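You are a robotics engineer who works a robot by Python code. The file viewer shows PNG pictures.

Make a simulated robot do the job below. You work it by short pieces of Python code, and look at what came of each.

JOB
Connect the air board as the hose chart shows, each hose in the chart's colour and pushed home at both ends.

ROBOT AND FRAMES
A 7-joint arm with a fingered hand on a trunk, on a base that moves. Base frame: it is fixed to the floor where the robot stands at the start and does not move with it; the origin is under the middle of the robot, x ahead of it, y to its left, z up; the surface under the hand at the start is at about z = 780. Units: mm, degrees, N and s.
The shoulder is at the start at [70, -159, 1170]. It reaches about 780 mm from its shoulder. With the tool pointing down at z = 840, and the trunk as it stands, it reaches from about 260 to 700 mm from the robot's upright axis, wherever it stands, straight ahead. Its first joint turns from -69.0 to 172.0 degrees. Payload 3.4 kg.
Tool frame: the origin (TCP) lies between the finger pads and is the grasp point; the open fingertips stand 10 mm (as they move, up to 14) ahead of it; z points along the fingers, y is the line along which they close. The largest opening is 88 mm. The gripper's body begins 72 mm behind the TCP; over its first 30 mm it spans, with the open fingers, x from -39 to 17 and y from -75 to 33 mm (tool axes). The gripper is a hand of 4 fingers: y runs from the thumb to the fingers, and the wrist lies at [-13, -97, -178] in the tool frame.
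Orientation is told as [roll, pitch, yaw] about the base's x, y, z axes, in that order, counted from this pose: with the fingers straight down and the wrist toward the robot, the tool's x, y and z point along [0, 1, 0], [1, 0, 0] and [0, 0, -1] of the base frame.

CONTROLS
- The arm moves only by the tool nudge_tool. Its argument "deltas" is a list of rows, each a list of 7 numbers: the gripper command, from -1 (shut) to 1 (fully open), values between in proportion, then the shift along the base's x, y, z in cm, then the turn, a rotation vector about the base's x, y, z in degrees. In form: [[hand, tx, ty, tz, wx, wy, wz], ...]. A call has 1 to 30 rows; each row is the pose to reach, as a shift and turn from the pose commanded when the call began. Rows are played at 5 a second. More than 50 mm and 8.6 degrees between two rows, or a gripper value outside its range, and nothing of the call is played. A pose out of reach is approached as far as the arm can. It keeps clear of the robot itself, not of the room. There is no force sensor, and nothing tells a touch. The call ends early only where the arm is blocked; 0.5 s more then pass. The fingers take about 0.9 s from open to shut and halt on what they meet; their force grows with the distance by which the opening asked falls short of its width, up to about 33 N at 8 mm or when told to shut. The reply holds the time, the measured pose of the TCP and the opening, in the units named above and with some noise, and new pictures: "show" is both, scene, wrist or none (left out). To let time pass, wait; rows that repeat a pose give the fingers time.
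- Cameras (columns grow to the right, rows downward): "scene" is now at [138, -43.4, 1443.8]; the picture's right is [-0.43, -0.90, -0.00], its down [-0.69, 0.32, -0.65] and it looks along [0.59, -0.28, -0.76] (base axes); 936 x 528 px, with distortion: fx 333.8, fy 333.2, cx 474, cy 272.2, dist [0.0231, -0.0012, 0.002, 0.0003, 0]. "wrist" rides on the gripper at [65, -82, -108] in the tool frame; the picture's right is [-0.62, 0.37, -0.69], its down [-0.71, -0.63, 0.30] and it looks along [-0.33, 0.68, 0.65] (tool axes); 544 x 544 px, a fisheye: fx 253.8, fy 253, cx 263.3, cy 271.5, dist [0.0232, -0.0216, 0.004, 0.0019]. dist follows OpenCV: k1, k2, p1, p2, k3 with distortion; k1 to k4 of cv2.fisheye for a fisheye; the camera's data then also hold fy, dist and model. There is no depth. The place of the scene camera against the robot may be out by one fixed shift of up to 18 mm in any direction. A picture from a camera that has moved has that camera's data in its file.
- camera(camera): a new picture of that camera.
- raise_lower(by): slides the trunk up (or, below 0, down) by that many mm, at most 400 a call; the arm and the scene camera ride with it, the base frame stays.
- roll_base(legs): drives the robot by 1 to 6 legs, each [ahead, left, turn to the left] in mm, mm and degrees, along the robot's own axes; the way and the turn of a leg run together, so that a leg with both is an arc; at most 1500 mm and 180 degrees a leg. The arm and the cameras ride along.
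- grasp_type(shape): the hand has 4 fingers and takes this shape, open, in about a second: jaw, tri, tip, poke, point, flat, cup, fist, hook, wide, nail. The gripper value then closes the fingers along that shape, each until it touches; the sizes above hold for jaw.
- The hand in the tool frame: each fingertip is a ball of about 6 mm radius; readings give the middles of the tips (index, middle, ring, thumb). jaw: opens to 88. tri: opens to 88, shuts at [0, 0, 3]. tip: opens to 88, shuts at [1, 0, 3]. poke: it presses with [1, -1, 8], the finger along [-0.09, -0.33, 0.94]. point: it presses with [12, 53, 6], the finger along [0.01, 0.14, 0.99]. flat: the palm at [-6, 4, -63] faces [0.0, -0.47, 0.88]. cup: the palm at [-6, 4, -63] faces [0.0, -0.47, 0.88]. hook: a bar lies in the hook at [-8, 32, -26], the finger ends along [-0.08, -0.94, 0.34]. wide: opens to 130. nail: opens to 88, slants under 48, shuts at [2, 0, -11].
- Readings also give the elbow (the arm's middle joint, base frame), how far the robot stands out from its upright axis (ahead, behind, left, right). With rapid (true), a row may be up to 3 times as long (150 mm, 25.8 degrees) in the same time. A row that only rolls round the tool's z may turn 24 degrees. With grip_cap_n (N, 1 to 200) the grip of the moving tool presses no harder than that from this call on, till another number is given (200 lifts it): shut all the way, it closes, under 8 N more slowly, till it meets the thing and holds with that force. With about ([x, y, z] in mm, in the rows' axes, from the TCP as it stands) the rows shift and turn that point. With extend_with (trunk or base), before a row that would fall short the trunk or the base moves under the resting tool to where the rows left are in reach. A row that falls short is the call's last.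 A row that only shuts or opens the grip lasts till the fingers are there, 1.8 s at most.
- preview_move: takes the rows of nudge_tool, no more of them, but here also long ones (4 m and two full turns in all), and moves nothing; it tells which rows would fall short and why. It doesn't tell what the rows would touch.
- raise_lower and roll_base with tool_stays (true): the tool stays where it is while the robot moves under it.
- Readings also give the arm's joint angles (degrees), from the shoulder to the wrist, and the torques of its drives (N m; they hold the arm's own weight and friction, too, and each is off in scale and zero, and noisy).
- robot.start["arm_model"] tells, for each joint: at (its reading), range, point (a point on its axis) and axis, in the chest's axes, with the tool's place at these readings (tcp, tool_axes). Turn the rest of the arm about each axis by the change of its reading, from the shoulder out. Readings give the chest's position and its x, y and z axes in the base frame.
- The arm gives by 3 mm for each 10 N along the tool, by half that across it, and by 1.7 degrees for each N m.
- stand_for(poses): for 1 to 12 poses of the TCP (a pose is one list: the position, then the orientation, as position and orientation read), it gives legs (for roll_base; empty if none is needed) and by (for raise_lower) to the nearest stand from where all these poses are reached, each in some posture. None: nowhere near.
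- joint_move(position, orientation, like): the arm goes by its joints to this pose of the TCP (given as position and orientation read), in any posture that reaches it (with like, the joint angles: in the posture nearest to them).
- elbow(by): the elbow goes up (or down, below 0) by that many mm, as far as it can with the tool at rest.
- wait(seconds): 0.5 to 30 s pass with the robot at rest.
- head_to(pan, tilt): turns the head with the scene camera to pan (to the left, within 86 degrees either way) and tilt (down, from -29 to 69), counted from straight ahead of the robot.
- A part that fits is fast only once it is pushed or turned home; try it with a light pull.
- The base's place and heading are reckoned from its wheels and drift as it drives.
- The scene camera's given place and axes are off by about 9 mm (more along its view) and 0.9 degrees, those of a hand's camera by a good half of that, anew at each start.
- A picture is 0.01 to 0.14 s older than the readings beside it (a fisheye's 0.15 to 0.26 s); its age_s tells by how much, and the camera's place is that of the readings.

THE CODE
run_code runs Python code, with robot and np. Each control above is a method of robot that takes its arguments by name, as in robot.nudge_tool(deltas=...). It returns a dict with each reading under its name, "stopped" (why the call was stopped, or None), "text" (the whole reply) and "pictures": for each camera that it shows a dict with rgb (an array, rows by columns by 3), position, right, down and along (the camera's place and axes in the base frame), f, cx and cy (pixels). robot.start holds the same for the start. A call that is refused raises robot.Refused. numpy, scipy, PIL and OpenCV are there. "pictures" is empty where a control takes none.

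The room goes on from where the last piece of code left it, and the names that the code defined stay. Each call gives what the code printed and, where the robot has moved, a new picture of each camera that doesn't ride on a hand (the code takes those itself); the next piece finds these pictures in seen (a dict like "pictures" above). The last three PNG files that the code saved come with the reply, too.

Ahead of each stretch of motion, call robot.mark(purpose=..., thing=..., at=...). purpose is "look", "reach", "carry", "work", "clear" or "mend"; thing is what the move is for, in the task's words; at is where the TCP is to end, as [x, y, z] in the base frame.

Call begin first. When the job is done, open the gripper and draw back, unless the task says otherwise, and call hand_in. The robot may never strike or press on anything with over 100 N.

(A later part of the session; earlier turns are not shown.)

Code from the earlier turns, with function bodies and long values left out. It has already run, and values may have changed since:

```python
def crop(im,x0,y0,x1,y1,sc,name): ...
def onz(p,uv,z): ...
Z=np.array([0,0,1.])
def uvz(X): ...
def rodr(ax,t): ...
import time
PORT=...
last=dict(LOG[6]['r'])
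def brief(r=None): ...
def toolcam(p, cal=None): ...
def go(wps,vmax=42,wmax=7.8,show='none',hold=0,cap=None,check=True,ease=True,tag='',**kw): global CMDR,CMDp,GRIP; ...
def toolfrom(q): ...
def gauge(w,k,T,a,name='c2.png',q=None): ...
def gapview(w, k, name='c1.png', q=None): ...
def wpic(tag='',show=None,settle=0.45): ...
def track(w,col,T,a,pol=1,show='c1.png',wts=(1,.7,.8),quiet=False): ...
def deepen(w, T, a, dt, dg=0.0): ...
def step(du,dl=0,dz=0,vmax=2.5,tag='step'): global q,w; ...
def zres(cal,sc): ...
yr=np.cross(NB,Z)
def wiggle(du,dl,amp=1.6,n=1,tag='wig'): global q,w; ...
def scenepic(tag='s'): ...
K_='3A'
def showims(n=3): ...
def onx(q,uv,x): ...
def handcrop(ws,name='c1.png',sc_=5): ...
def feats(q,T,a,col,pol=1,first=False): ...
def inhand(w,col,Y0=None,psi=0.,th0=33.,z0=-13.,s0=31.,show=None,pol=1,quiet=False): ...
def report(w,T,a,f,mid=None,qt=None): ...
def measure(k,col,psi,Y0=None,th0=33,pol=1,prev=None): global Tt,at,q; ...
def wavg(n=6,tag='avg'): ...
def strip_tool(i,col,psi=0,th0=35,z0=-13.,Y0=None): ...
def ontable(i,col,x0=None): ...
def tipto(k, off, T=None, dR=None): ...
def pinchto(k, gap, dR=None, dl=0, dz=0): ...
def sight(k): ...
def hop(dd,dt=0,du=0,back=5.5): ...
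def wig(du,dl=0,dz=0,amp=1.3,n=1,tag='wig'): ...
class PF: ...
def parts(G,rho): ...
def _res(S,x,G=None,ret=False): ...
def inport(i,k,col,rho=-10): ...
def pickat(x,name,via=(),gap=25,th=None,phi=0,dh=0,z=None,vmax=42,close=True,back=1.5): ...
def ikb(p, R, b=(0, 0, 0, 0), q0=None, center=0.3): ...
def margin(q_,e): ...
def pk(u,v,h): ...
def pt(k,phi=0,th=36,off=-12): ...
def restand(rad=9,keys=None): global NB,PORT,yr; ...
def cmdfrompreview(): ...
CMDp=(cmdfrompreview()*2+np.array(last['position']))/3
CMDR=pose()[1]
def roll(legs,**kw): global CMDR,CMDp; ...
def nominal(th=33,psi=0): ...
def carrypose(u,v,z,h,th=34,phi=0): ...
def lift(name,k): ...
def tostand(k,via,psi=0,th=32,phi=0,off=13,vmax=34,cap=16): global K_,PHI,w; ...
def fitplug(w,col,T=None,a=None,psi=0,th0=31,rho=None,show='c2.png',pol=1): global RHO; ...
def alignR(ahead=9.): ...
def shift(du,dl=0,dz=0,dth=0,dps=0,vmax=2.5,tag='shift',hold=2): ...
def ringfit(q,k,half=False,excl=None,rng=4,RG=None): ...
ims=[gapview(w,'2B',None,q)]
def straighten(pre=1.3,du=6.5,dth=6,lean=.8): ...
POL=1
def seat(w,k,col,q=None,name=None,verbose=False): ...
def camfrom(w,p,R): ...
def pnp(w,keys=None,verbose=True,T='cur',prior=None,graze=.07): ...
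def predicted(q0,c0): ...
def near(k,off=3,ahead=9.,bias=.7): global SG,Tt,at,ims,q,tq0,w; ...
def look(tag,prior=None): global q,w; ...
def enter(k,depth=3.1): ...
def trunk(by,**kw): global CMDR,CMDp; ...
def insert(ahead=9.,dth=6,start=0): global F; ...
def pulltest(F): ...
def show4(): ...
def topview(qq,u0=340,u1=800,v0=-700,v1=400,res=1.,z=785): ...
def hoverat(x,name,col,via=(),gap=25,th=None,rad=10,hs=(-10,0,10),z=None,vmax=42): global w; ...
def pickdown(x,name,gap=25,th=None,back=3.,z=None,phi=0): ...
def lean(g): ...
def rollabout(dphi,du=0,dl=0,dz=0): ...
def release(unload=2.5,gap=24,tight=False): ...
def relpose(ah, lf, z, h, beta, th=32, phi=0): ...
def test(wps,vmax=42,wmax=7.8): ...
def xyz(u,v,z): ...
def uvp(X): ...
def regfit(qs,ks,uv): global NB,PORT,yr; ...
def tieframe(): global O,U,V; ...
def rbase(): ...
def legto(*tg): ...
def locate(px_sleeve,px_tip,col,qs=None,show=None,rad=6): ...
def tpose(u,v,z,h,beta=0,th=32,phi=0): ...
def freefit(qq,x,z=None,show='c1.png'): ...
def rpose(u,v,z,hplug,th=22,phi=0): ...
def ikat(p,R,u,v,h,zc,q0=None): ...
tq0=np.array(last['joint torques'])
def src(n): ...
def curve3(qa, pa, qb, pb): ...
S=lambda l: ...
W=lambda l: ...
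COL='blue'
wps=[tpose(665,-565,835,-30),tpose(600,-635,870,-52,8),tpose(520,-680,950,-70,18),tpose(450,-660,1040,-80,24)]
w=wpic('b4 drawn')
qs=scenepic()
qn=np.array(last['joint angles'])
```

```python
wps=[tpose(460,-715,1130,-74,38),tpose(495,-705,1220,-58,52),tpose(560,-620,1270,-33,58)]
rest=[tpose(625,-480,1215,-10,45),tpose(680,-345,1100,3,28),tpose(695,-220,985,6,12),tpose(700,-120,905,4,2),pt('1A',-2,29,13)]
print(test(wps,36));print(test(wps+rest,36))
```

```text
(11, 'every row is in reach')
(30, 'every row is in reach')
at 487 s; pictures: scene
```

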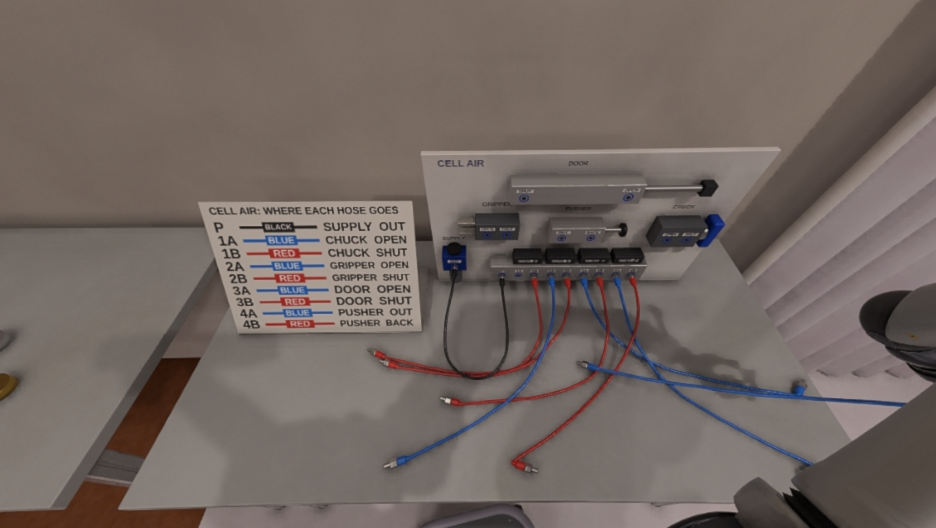

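```python
robot.mark(purpose='carry',thing='blue hose for 1A',at=list(PORT['1A']-19*NB))
go(wps,vmax=34,wmax=7,hold=1);brief()
w=wpic('b4 high');crop(w['rgb'],0,0,544,544,2,'c1.png')
qs=scenepic();crop(qs['rgb'],480,200,920,528,3,'c2.png')
```

```text
t 489.7 stopped None uvz [ 565.1 -632.6 1268.6] ori [89.9, 0.0, -138.5] gap 8.3 q [153.5, 15.6, -70.7, 109.9, 17.0, 40.5, 97.1]
at 491 s; pictures: scene, c1.png, c2.png
```

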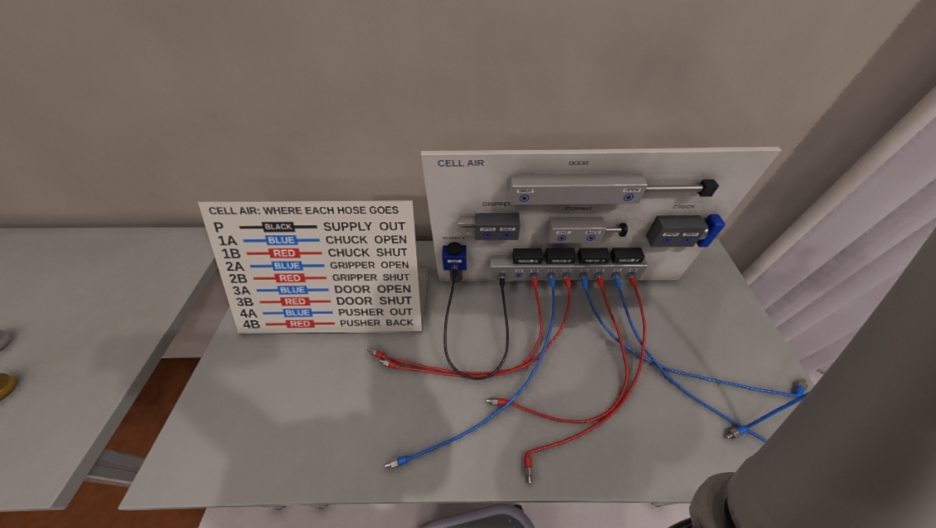

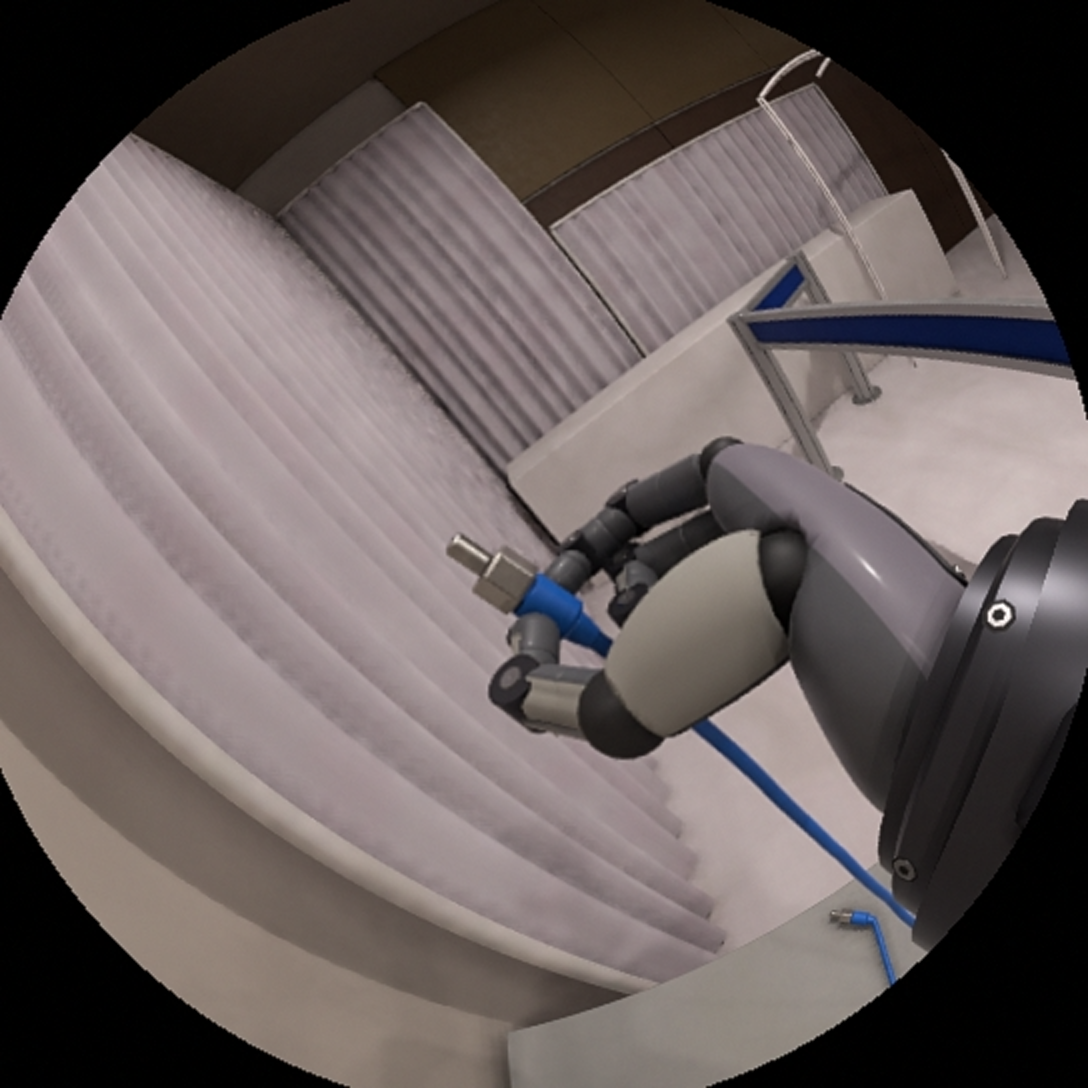

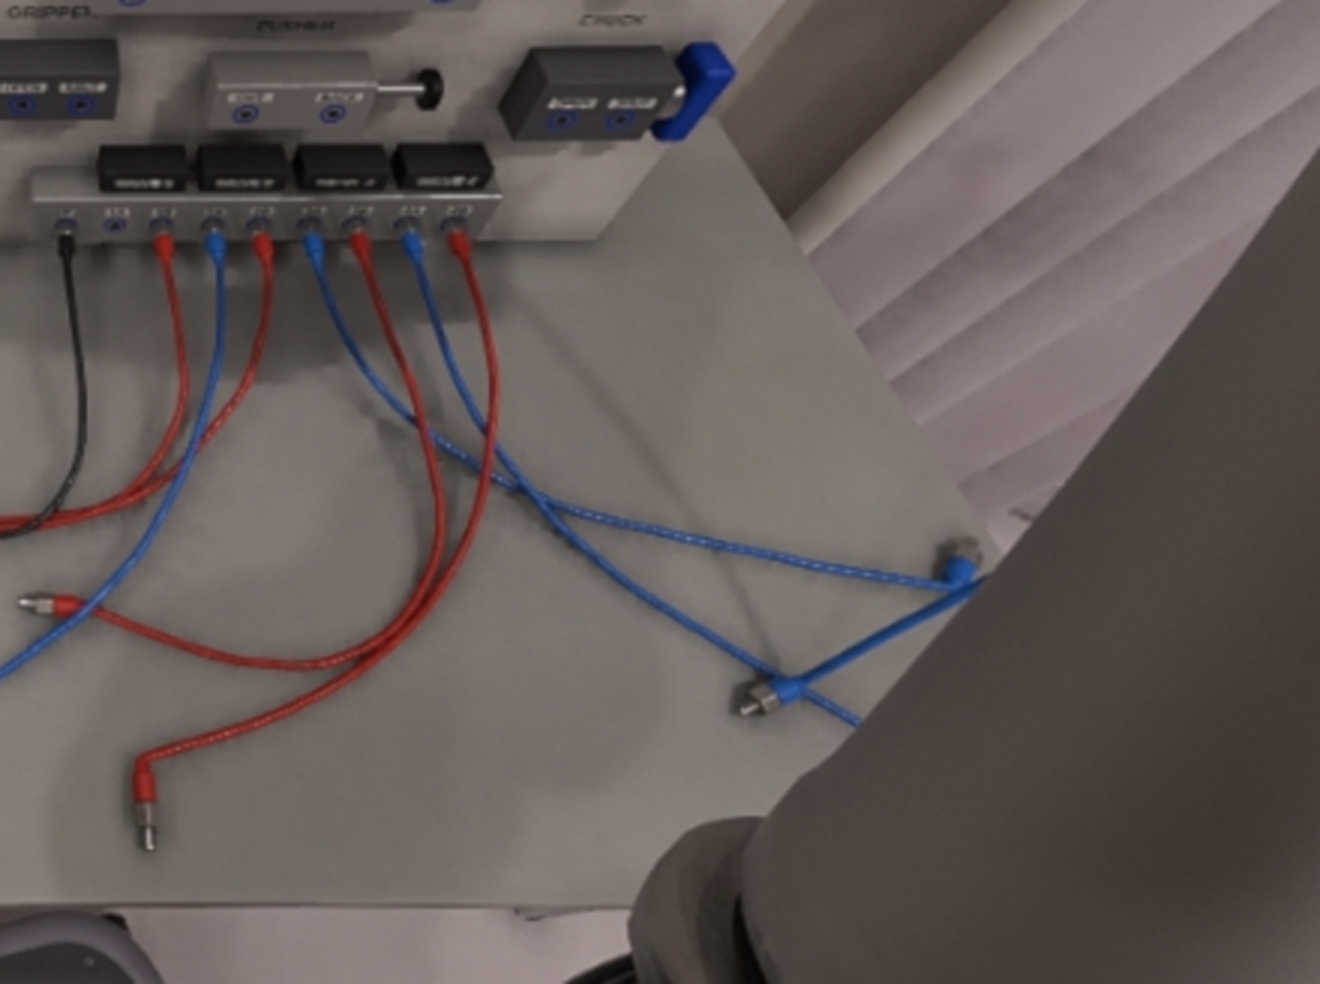

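```python
rest=[tpose(670,-520,1290,-12,58),tpose(725,-380,1260,8,52),tpose(725,-250,1160,18,38),tpose(718,-160,1030,16,20),tpose(712,-112,925,8,5)]
print(test(rest+[pt('1A',-2,29,13)],36))
```

```text
(24, 'every row is in reach')
at 491 s; pictures: scene
```

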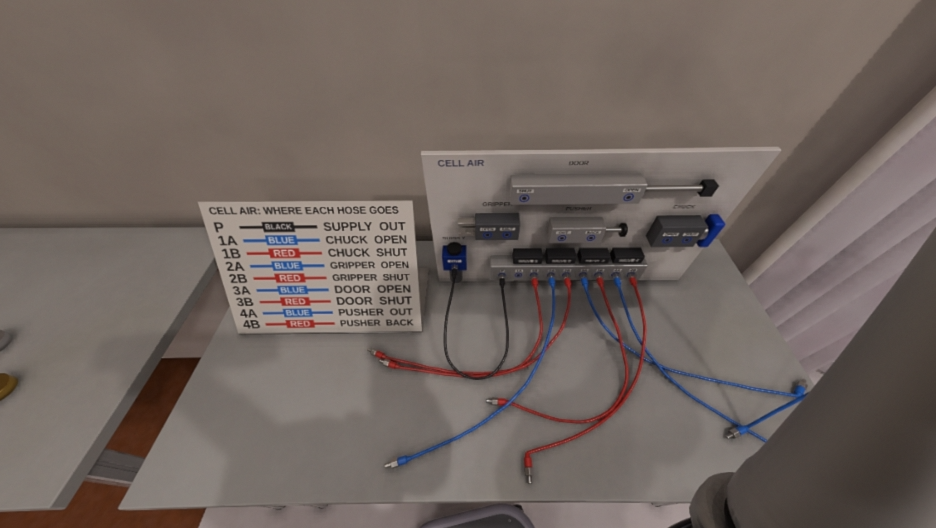

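```python
rest[-1]=tpose(716,-103,915,6,4)
tostand('1A',rest,psi=0,th=29,phi=-2,cap=14)
Tt,at,SG=fitplug(w,COL,psi=0,th0=25);q=gauge(w,K_,Tt,at,name='c1.png')
```

```text
fg 7.9 [3.0, 8.4, -9.5] [2.2, -13.0, -10.6] lag [ 0.8 -1.8 -0.4]
fit [ 0.6  0.   1.6 -0.6 -9.2 -6. ] cost 4.3 | depth by y -3.6 by z -3.1 -> -3.0 | T [35.9 -5.5 -5.5] G [  3.6  -2.4 -12.1] s 33.2 th 11.6 psi -5.3
pnp P 0.93 (-0.2,0.3) 1A 0.95 (0.0,-0.1) 1B 0.90 (-0.2,0.5) 2A 0.91 (0.1,0.4) 2B 0.88 (0.5,-0.0) PO 0.97 (0.0,-0.1) PB 0.96 (-0.2,-0.1) | d [-0.59  1.44 -0.14] [ 0.08  0.12 -0.1 ]
tip to port 1A: before face 13.8, left 2.7, up 9.5; axis left 6.0 deg, up 16.7 deg
at 498 s; pictures: scene, c2.png, c1.png
```

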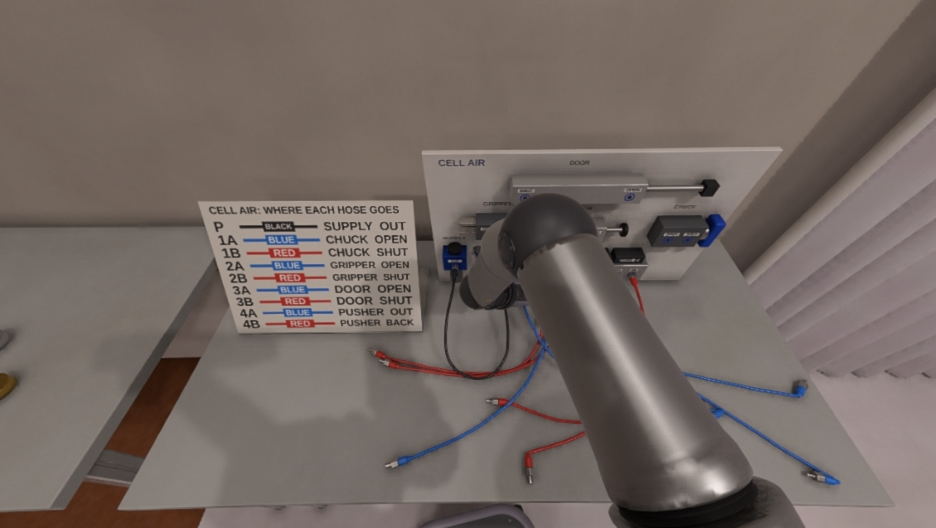

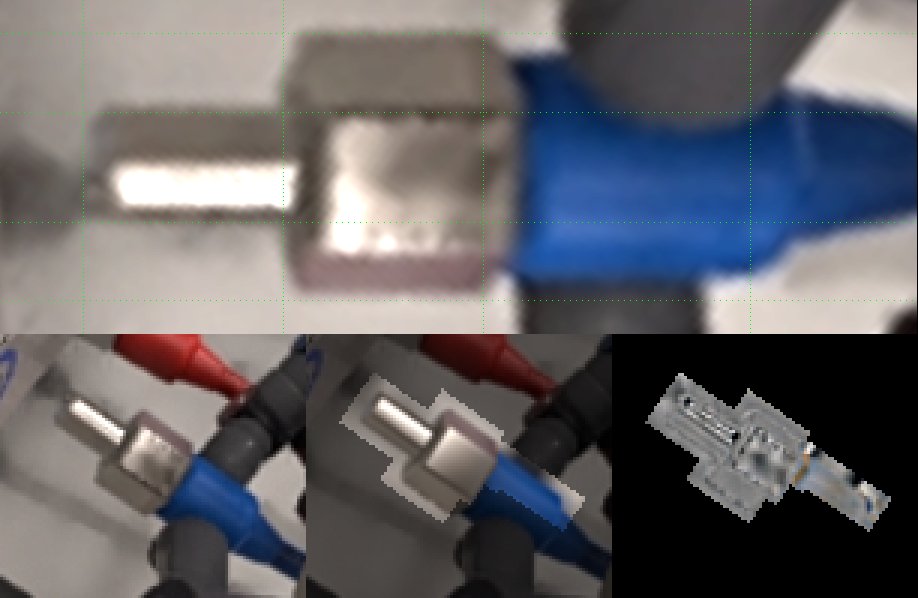

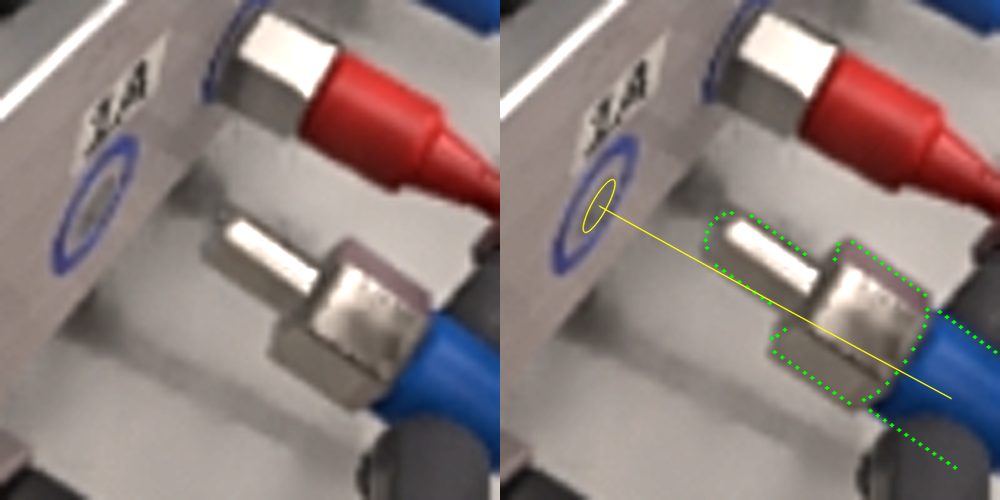

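```python
near(K_,ahead=9)
p,R=toolfrom(q);e=p+R@Tt-PORT[K_];print('lat',uvz(e),last['finger_gap'])
showims(1)
```

```text
lean kept 15.6 deg
fit [-0.3 -0.   6.6  0.4 -2.  -6.6] cost 5.2 | depth by y -8.6 by z -7.1 -> -6.1 | T [35.8 -5.2 -4.9] G [  4.6  -1.8 -11.2] s 32.1 th 11.3 psi -6.1
depth change 0.7
pnp P 0.88 (-0.4,0.5) 1A 0.93 (0.0,-0.0) 1B 0.85 (-0.3,0.2) 2A 0.93 (0.1,-0.1) 2B 0.94 (0.2,0.0) PO 0.96 (0.3,-0.2) PB 0.95 (0.1,-0.3) | d [-0.29  1.76  0.78] [-0.26  0.01 -0.02]
tip to port 1A: before face 3.1, left 1.2, up 0.8; axis left 11.3 deg, up 12.1 deg
lat [-3.1  1.1  0.8] 5.8
at 499 s; pictures: scene, c2.png, c1.png
```

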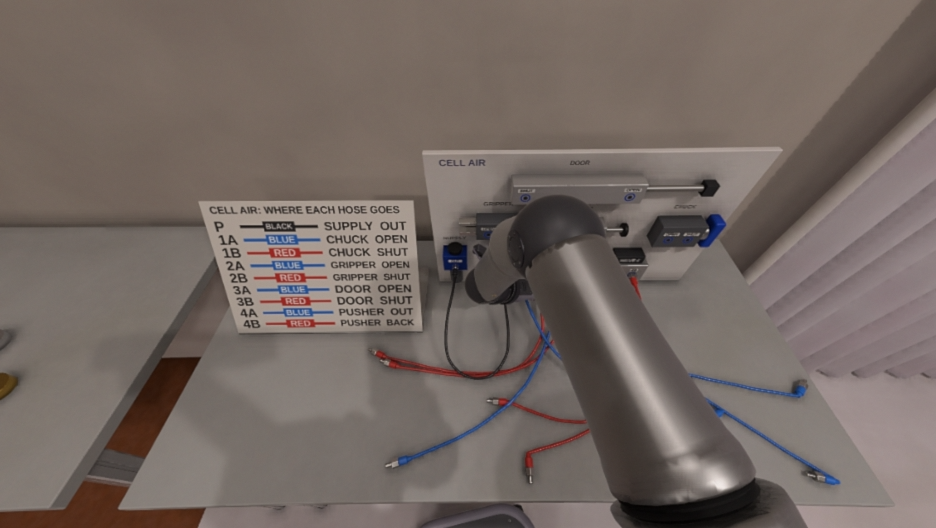

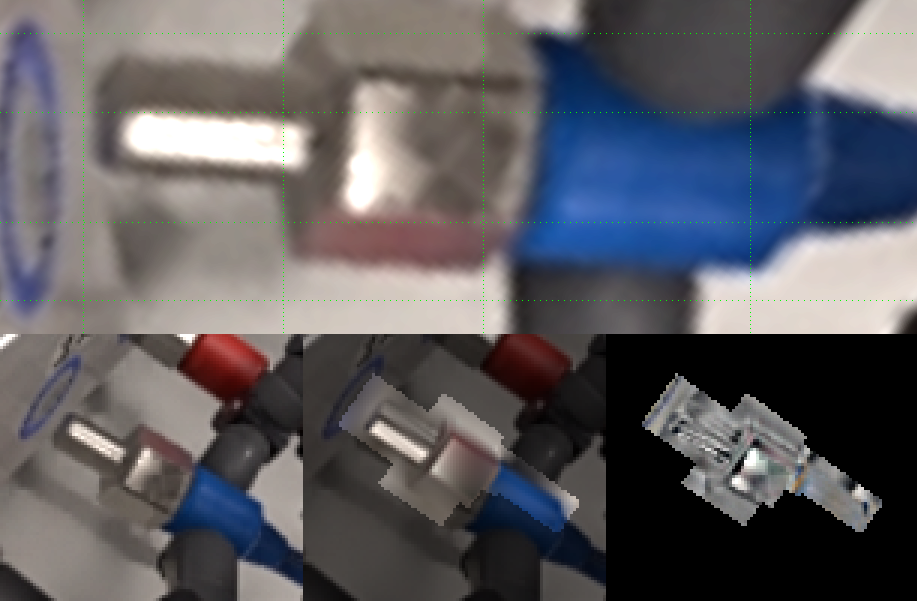

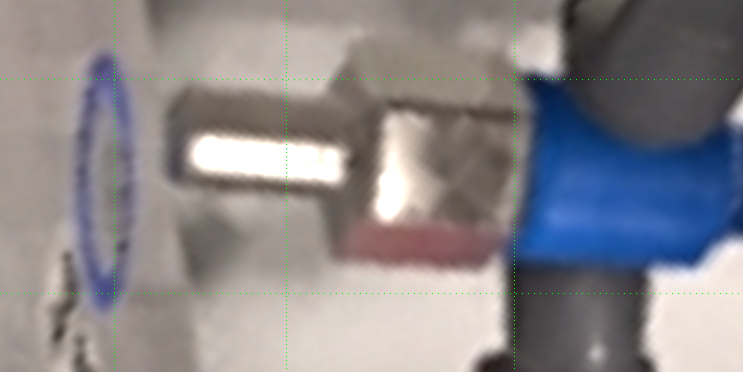

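```python
w=wavg(4,'1A near b')
print(last['fingertips'],last['finger_gap'],'lag',uvz(np.array(last['position'])-CMDp))
T2,a2,SG2=fitplug(w,COL,psi=-10,th0=15)
gauge(w,K_,T2,a2,name='c1.png',q=q)
crop(w['rgb'],170,200,400,430,5,'c3.png')
```

```text
[[4.6, 5.9, -10.1], [-6.8, -0.6, -51.0], [-21.1, -3.1, -55.3], [0.3, -12.7, -11.0]] 5.8 lag [2.  0.8 0.1]
fit [ 0.   0.2 -0.8 -0.1  3.8 -4.2] cost 4.5 | depth by y 0.9 by z 1.9 -> -0.1 | T [34.1 -8.4 -4.6] G [  2.8  -4.  -13.9] s 33.0 th 16.4 psi -7.6
tip to port 1A: before face 4.8, left 4.4, up 0.0; axis left 13.2 deg, up 7.6 deg
at 499 s; pictures: c2.png, c1.png, c3.png
```

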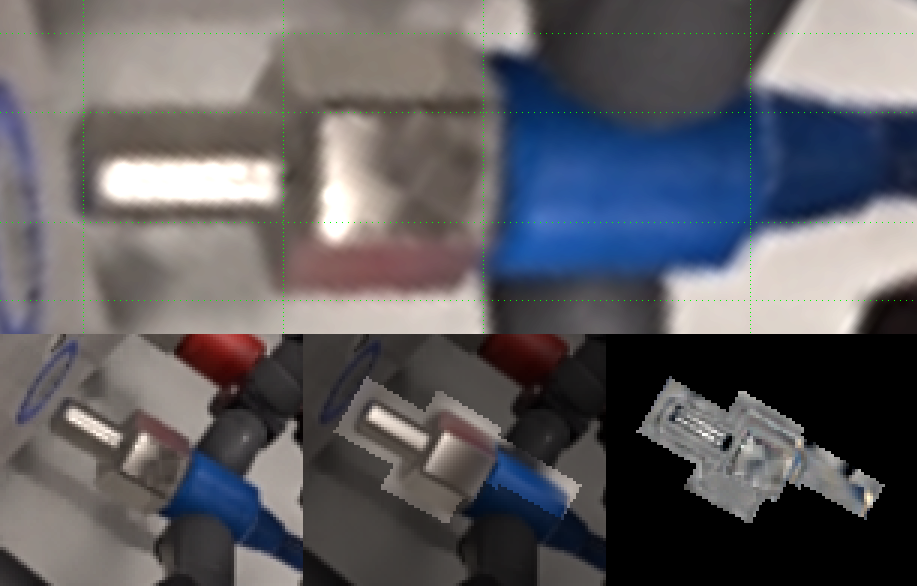

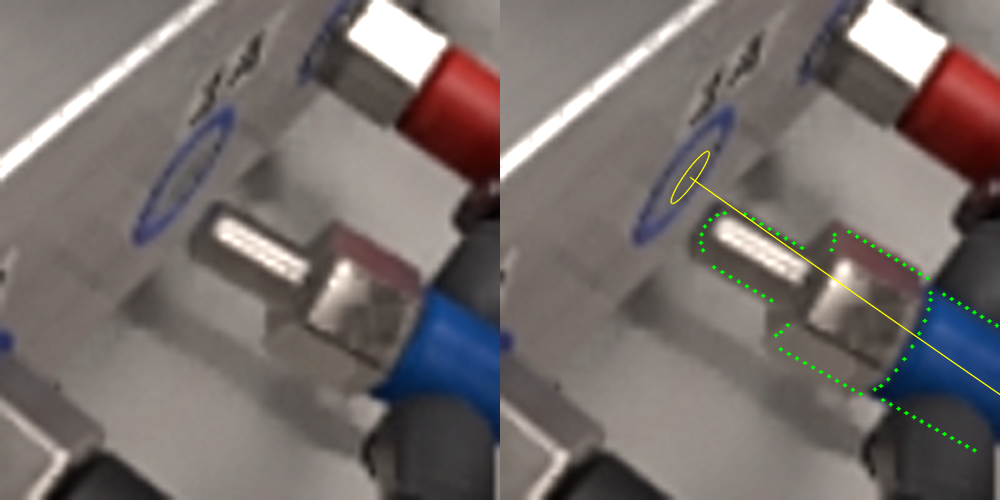

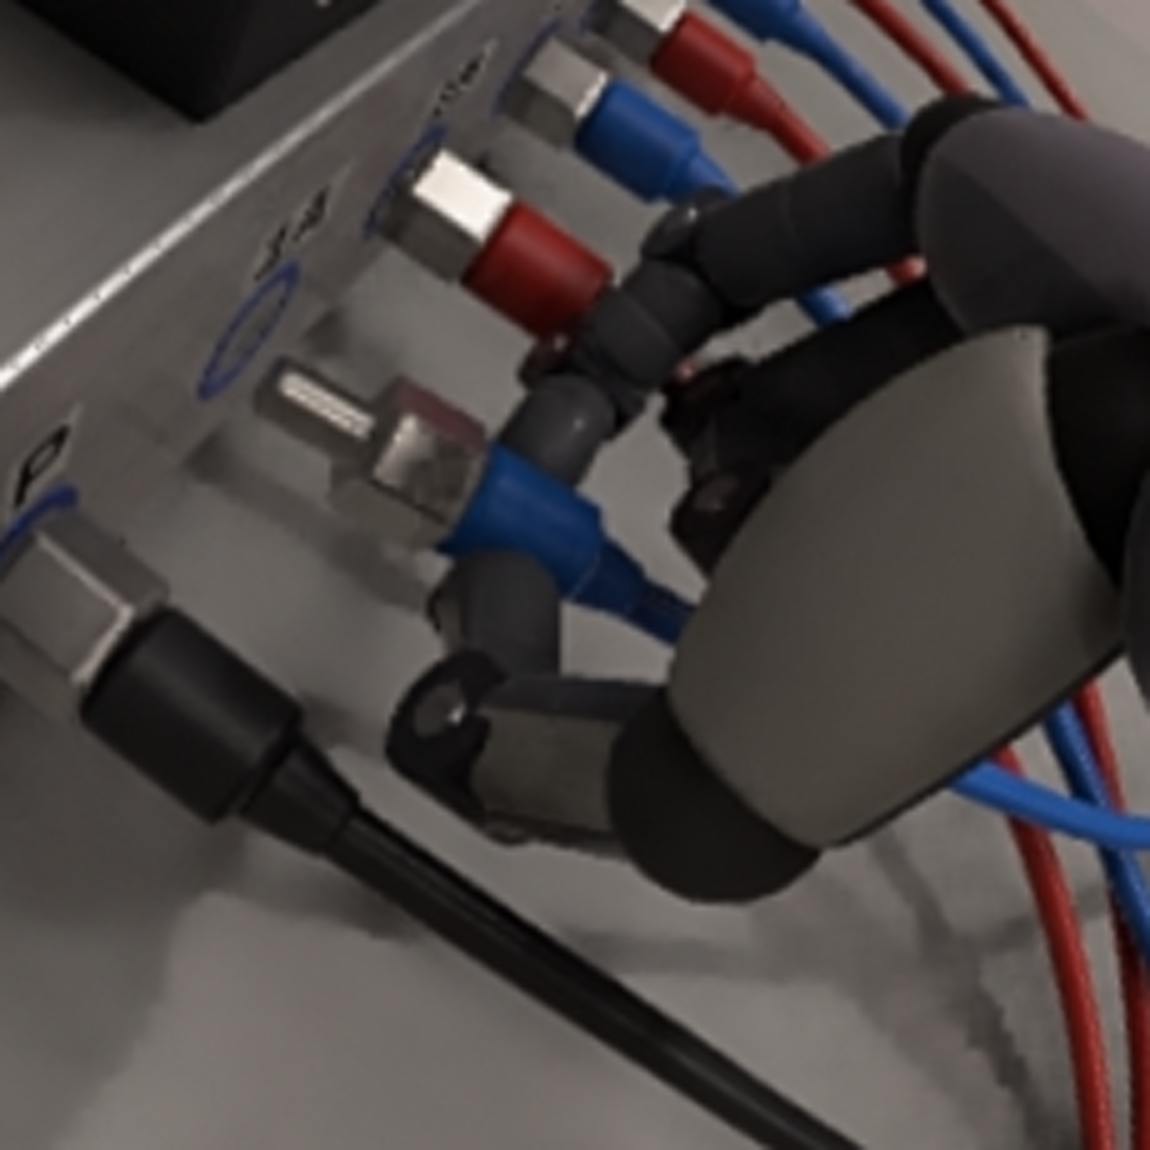

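```python
q0=q;c0=(CMDp.copy(),CMDR.copy())
rollabout(-9,du=-2.5,dl=1.0,dz=1.5)
w=wavg(4,'1A near c');print(last['fingertips'],last['finger_gap'],'lag',uvz(np.array(last['position'])-CMDp))
time.sleep(.4);w=wavg(4,'1A near c')
Tt,at,SG=fitplug(w,COL,psi=-6,th0=13)
q=gauge(w,K_,Tt,at,name='c1.png',q=pnp(w,prior=predicted(q0,c0)));print('cam',uvp(q['position']))
crop(w['rgb'],170,200,400,430,5,'c3.png')
```

```text
[[3.0, 7.0, -10.3], [-6.8, -0.6, -51.0], [-21.1, -3.1, -55.3], [1.0, -12.8, -11.5]] 6.2 lag [ 0.1 -0.5 -0.8]
fit [ 1.1  0.3  0.6 -1.  -1.1 -5.1] cost 3.7 | depth by y -0.6 by z -1.9 -> -1.2 | T [34.6 -6.8 -4.5] G [  2.7  -3.4 -11.8] s 32.9 th 12.9 psi -5.9
pnp P 0.88 (-0.3,0.2) 1A 0.94 (0.1,-0.2) 1B 0.84 (-0.2,0.2) 2A 0.91 (0.2,0.4) PO 0.96 (-0.2,0.4) PB 0.96 (-0.1,0.1) | d [ 0.68 -1.36 -0.13] [ 0.21 -0.09 -0.02]
tip to port 1A: before face 6.0, left 3.8, up -0.2; axis left 13.2 deg, up 9.3 deg
cam [761.   11.6 937.9]
at 501 s; pictures: scene, c2.png, c1.png, c3.png
```

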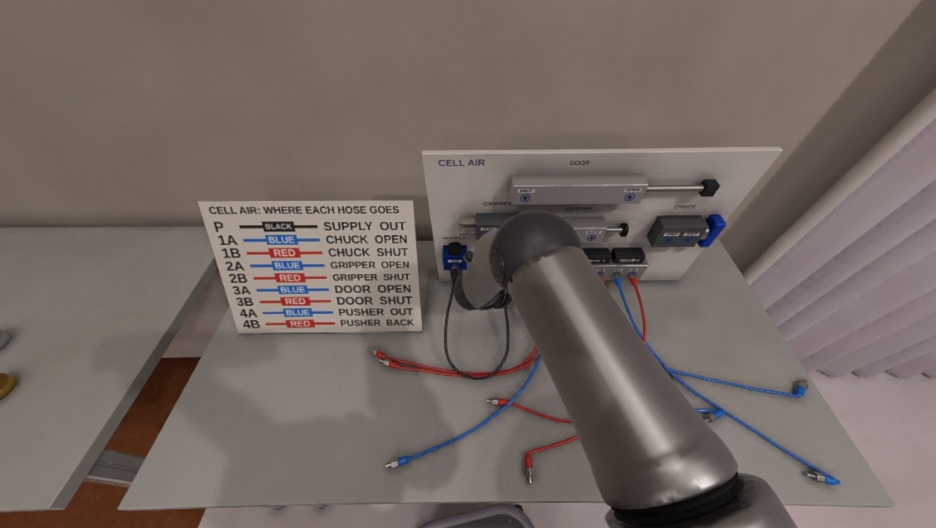

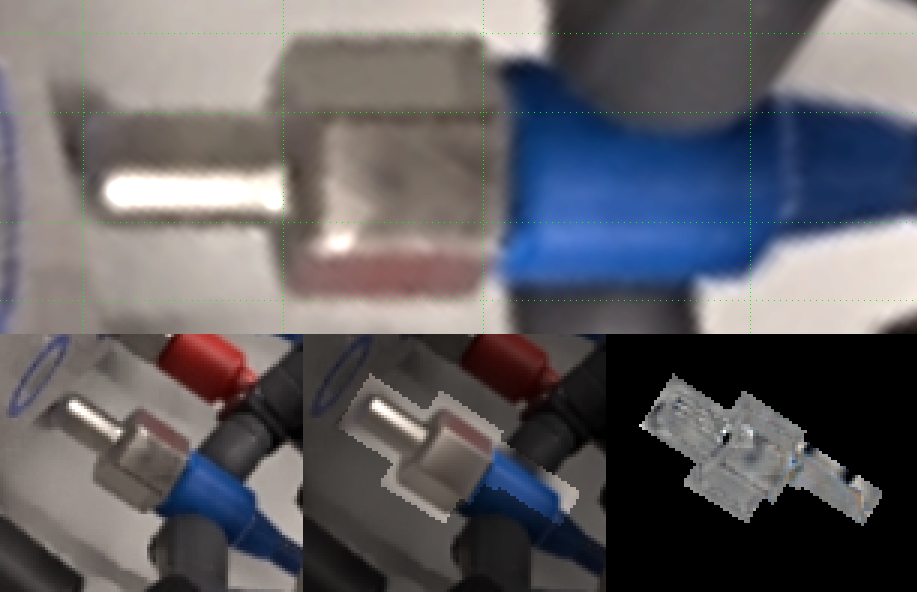

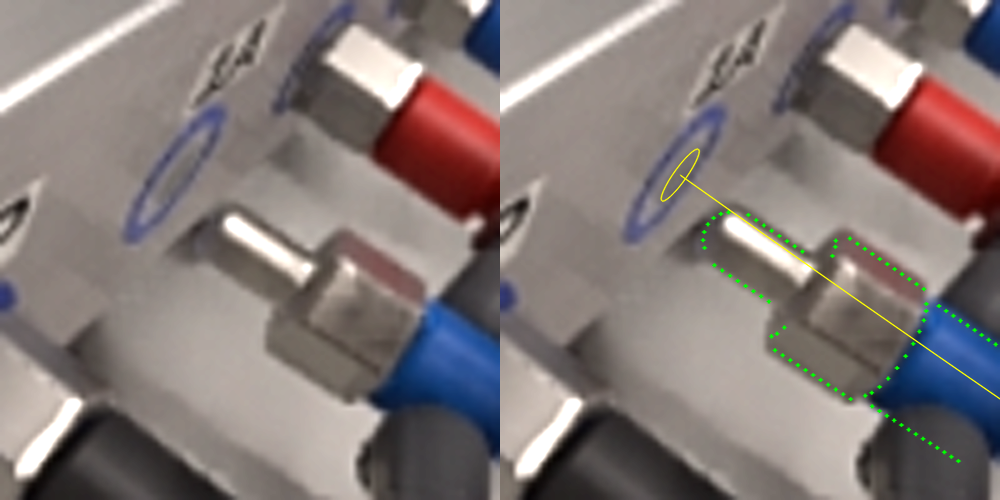

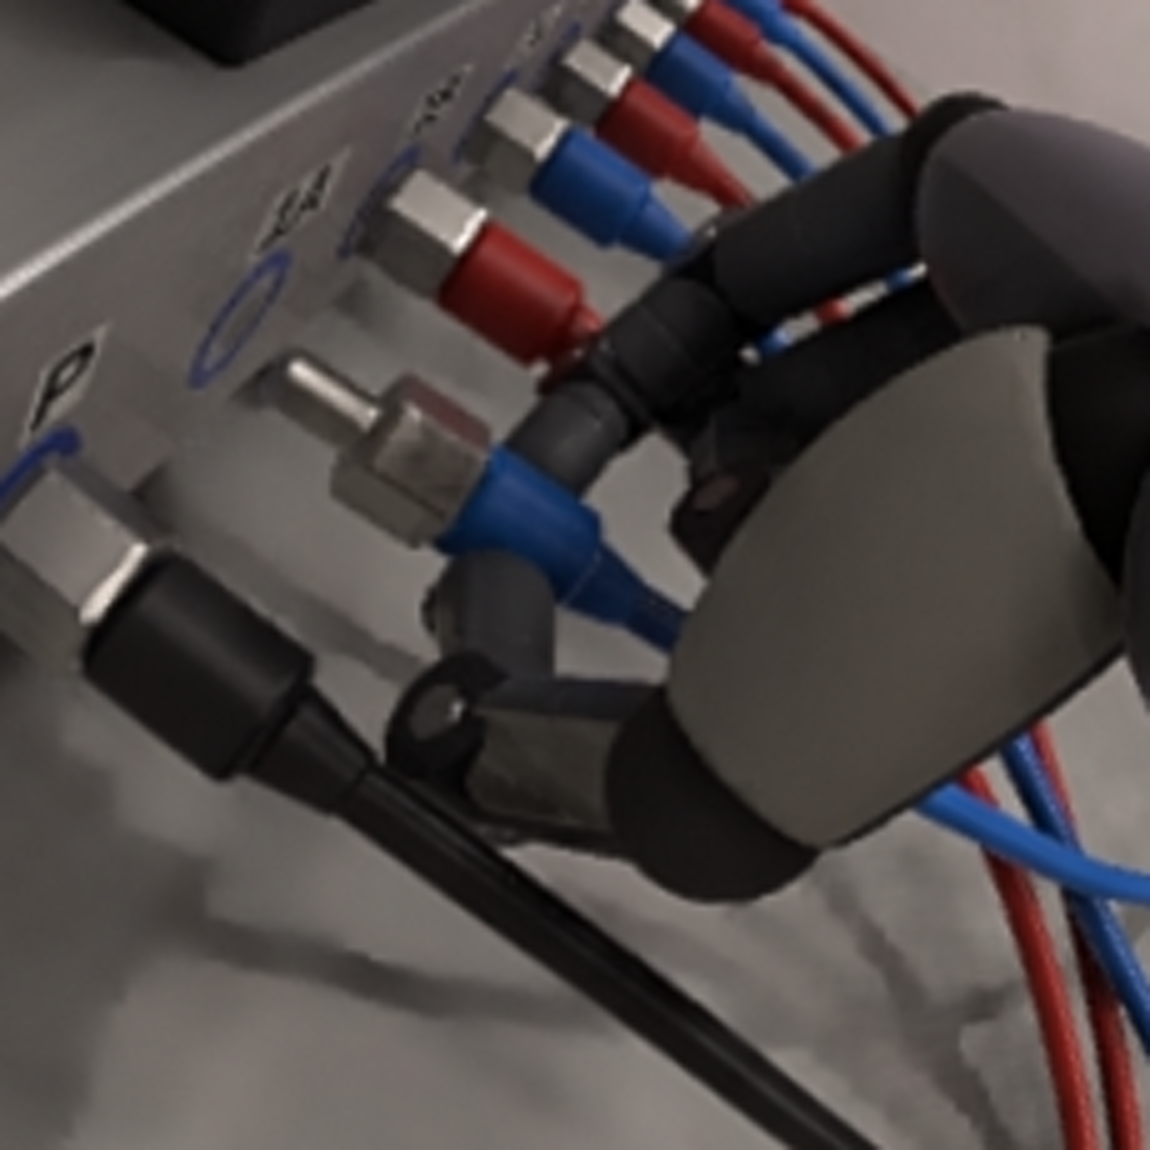

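```python
def near2(k,left,up,off=3,bias=.7):
    global w,q,Tt,at,tq0,ims,SG
    Tt,at=deepen(w,Tt,at,bias);c0=(CMDp.copy(),CMDR.copy());q0=q
    p,R=toolfrom(q);aw=R@at;tg=NB-np.tan(np.radians(left))*yr+np.tan(np.radians(up))*Z;tg/=np.linalg.norm(tg)
    ax=np.cross(aw,tg);dR=rodr(ax/np.linalg.norm(ax),np.arcsin(np.linalg.norm(ax)))
    go([tipto(k,off,dR=dR)],vmax=6,wmax=3,hold=3);tq0=np.array(last['joint torques'])
    w=wavg(3,k+' near');T0=Tt.copy();Tt,at,SG=fitplug(w,COL,Tt,at,rho=RHO,pol=POL);Tt,at=deepen(w,Tt,at,bias)
    v=T0-toolcam(w)['position'];v/=np.linalg.norm(v);dd=(Tt-T0)@v;print('depth change %.1f'%dd);Tt,at=deepen(w,Tt,at,-.4*dd)
    q=gauge(w,k,Tt,at,name=None,q=pnp(w,prior=predicted(q0,c0)));ims=[gapview(w,k,None,q)]
    print('cam',uvp(q['position']),last['fingertips'][0],last['fingertips'][3],last['finger_gap'])
near2('1A',6.5,10.5)
showims(1);crop(w['rgb'],170,200,400,430,5,'c3.png')
```

```text
fit [ 0.   0.1  1.   0.7 -1.8 -5.3] cost 3.6 | depth by y -0.9 by z -2.1 -> -1.3 | T [34.7 -7.2 -4.3] G [  2.8  -3.4 -11.7] s 33.0 th 13.0 psi -6.7
depth change -0.2
pnp P 0.86 (0.1,0.4) 1A 0.90 (0.0,0.0) 1B 0.84 (-0.3,0.4) 2A 0.87 (0.7,-0.5) PO 0.96 (-0.0,0.3) PB 0.90 (-0.1,-0.2) | d [-1.14  0.17 -0.14] [-0.02  0.27 -0.09]
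tip to port 1A: before face 4.5, left 0.4, up -0.3; axis left 7.0 deg, up 9.7 deg
cam [770.3   8.6 940.1] [3.0, 7.0, -10.3] [1.0, -12.8, -11.5] 6.2
at 503 s; pictures: scene, c2.png, c1.png, c3.png
```

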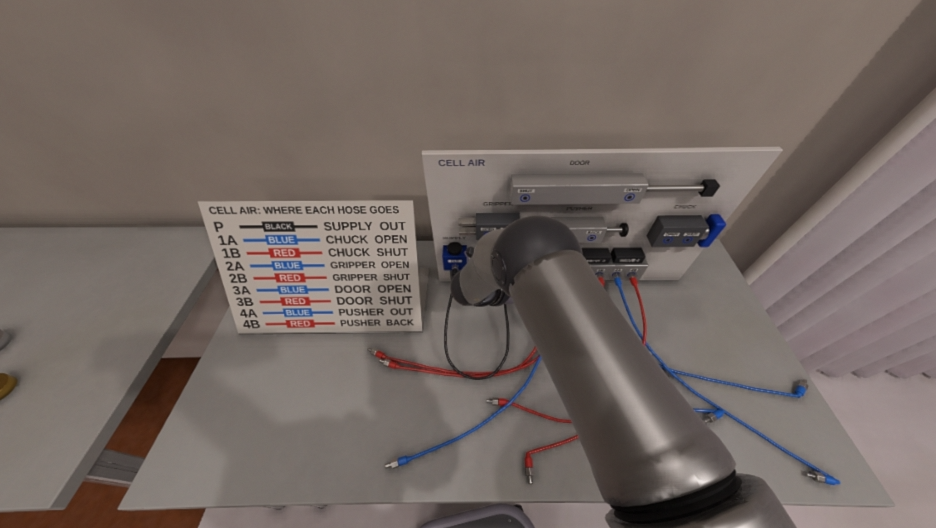

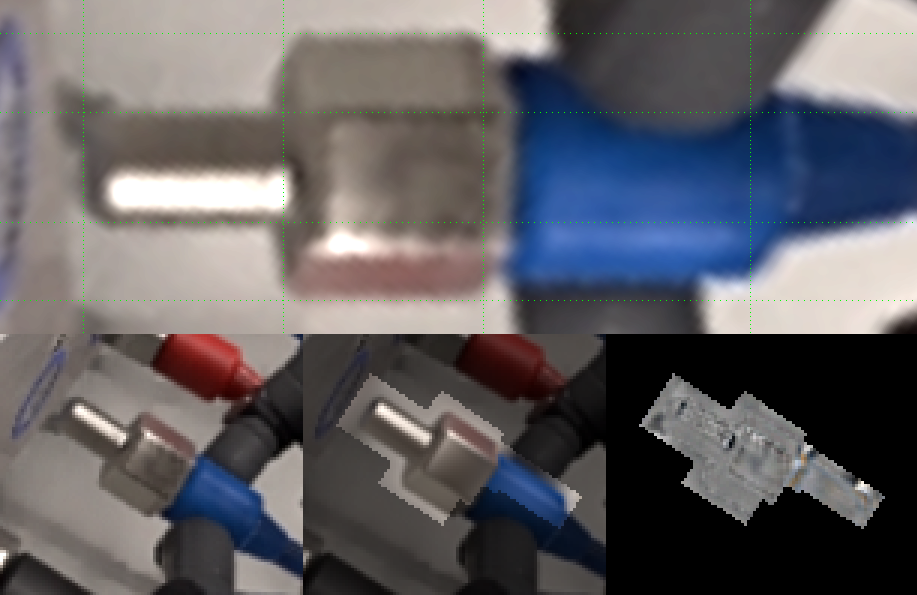

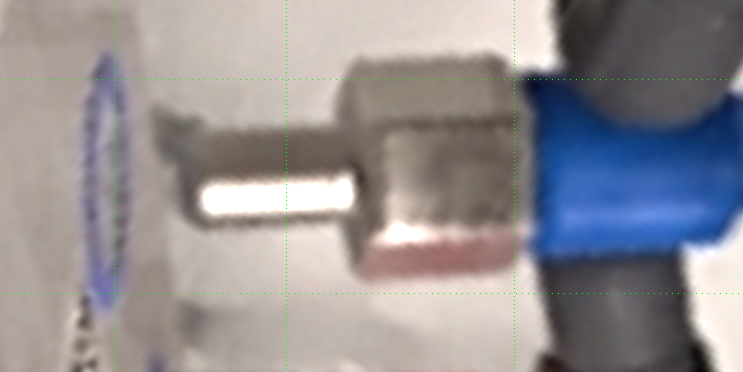

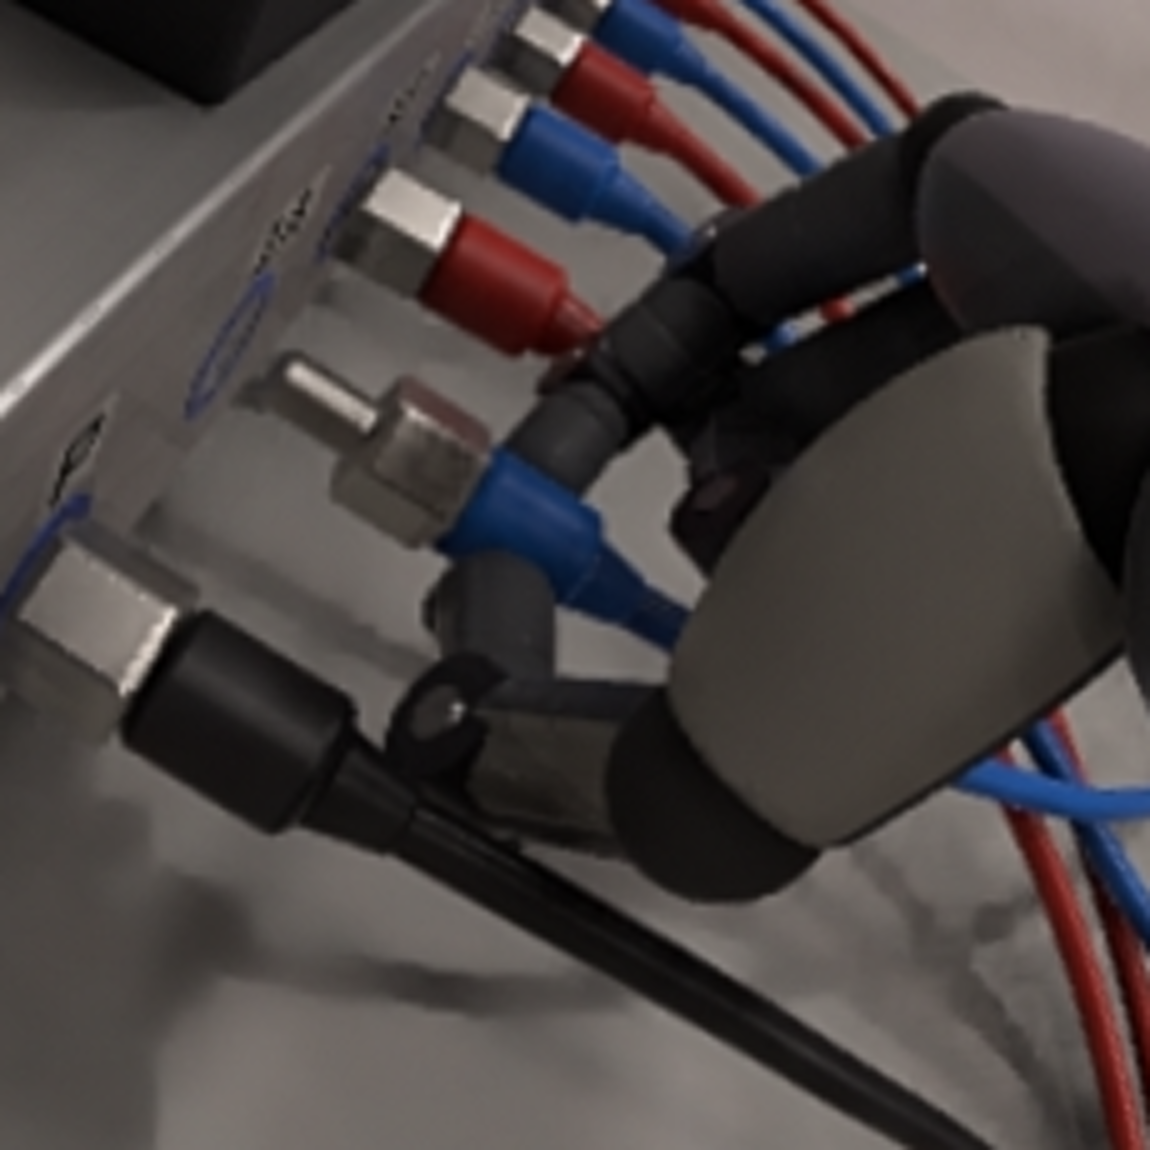

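```python
g_,o_,F=enter(K_);print(last['fingertips'][0],last['fingertips'][3])
showims(2);crop(w['rgb'],170,200,400,430,5,'c3.png')
```

```text
Traceback (most recent call last):
  File "code230", line 1, in <module>
    g_,o_,F=enter(K_);print(last['fingertips'][0],last['fingertips'][3])
            ~~~~~^^^^
  File "code133", line 20, in enter
    go([(p1-(depth+1.5)*NB,R1),(p1,R1)],vmax=2.5,hold=2);p,R=predicted(q0,c0);return look('enter',prior=(p-(.5+.48*max(0,force(tq0)[0]))*NB,R))
                                                                                                                         ~~~~~^^^^^
  File "code40", line 3, in force
    r=r or last;Rc,tc=chestT(r);p,R,ps,axs=fk(np.array(r['joint angles']),True)
                                           ~~^^^^^^^^^^^^^^^^^^^^^^^^^^^^^^^^^^
  File "code5", line 17, in fk
    Ri=rodr(ax,np.radians(q[i]-q0[i]));R=Ri@R;t=Ri@(t-p)+p
                               ~~^^^
KeyError: 0
at 504 s; pictures: scene
```

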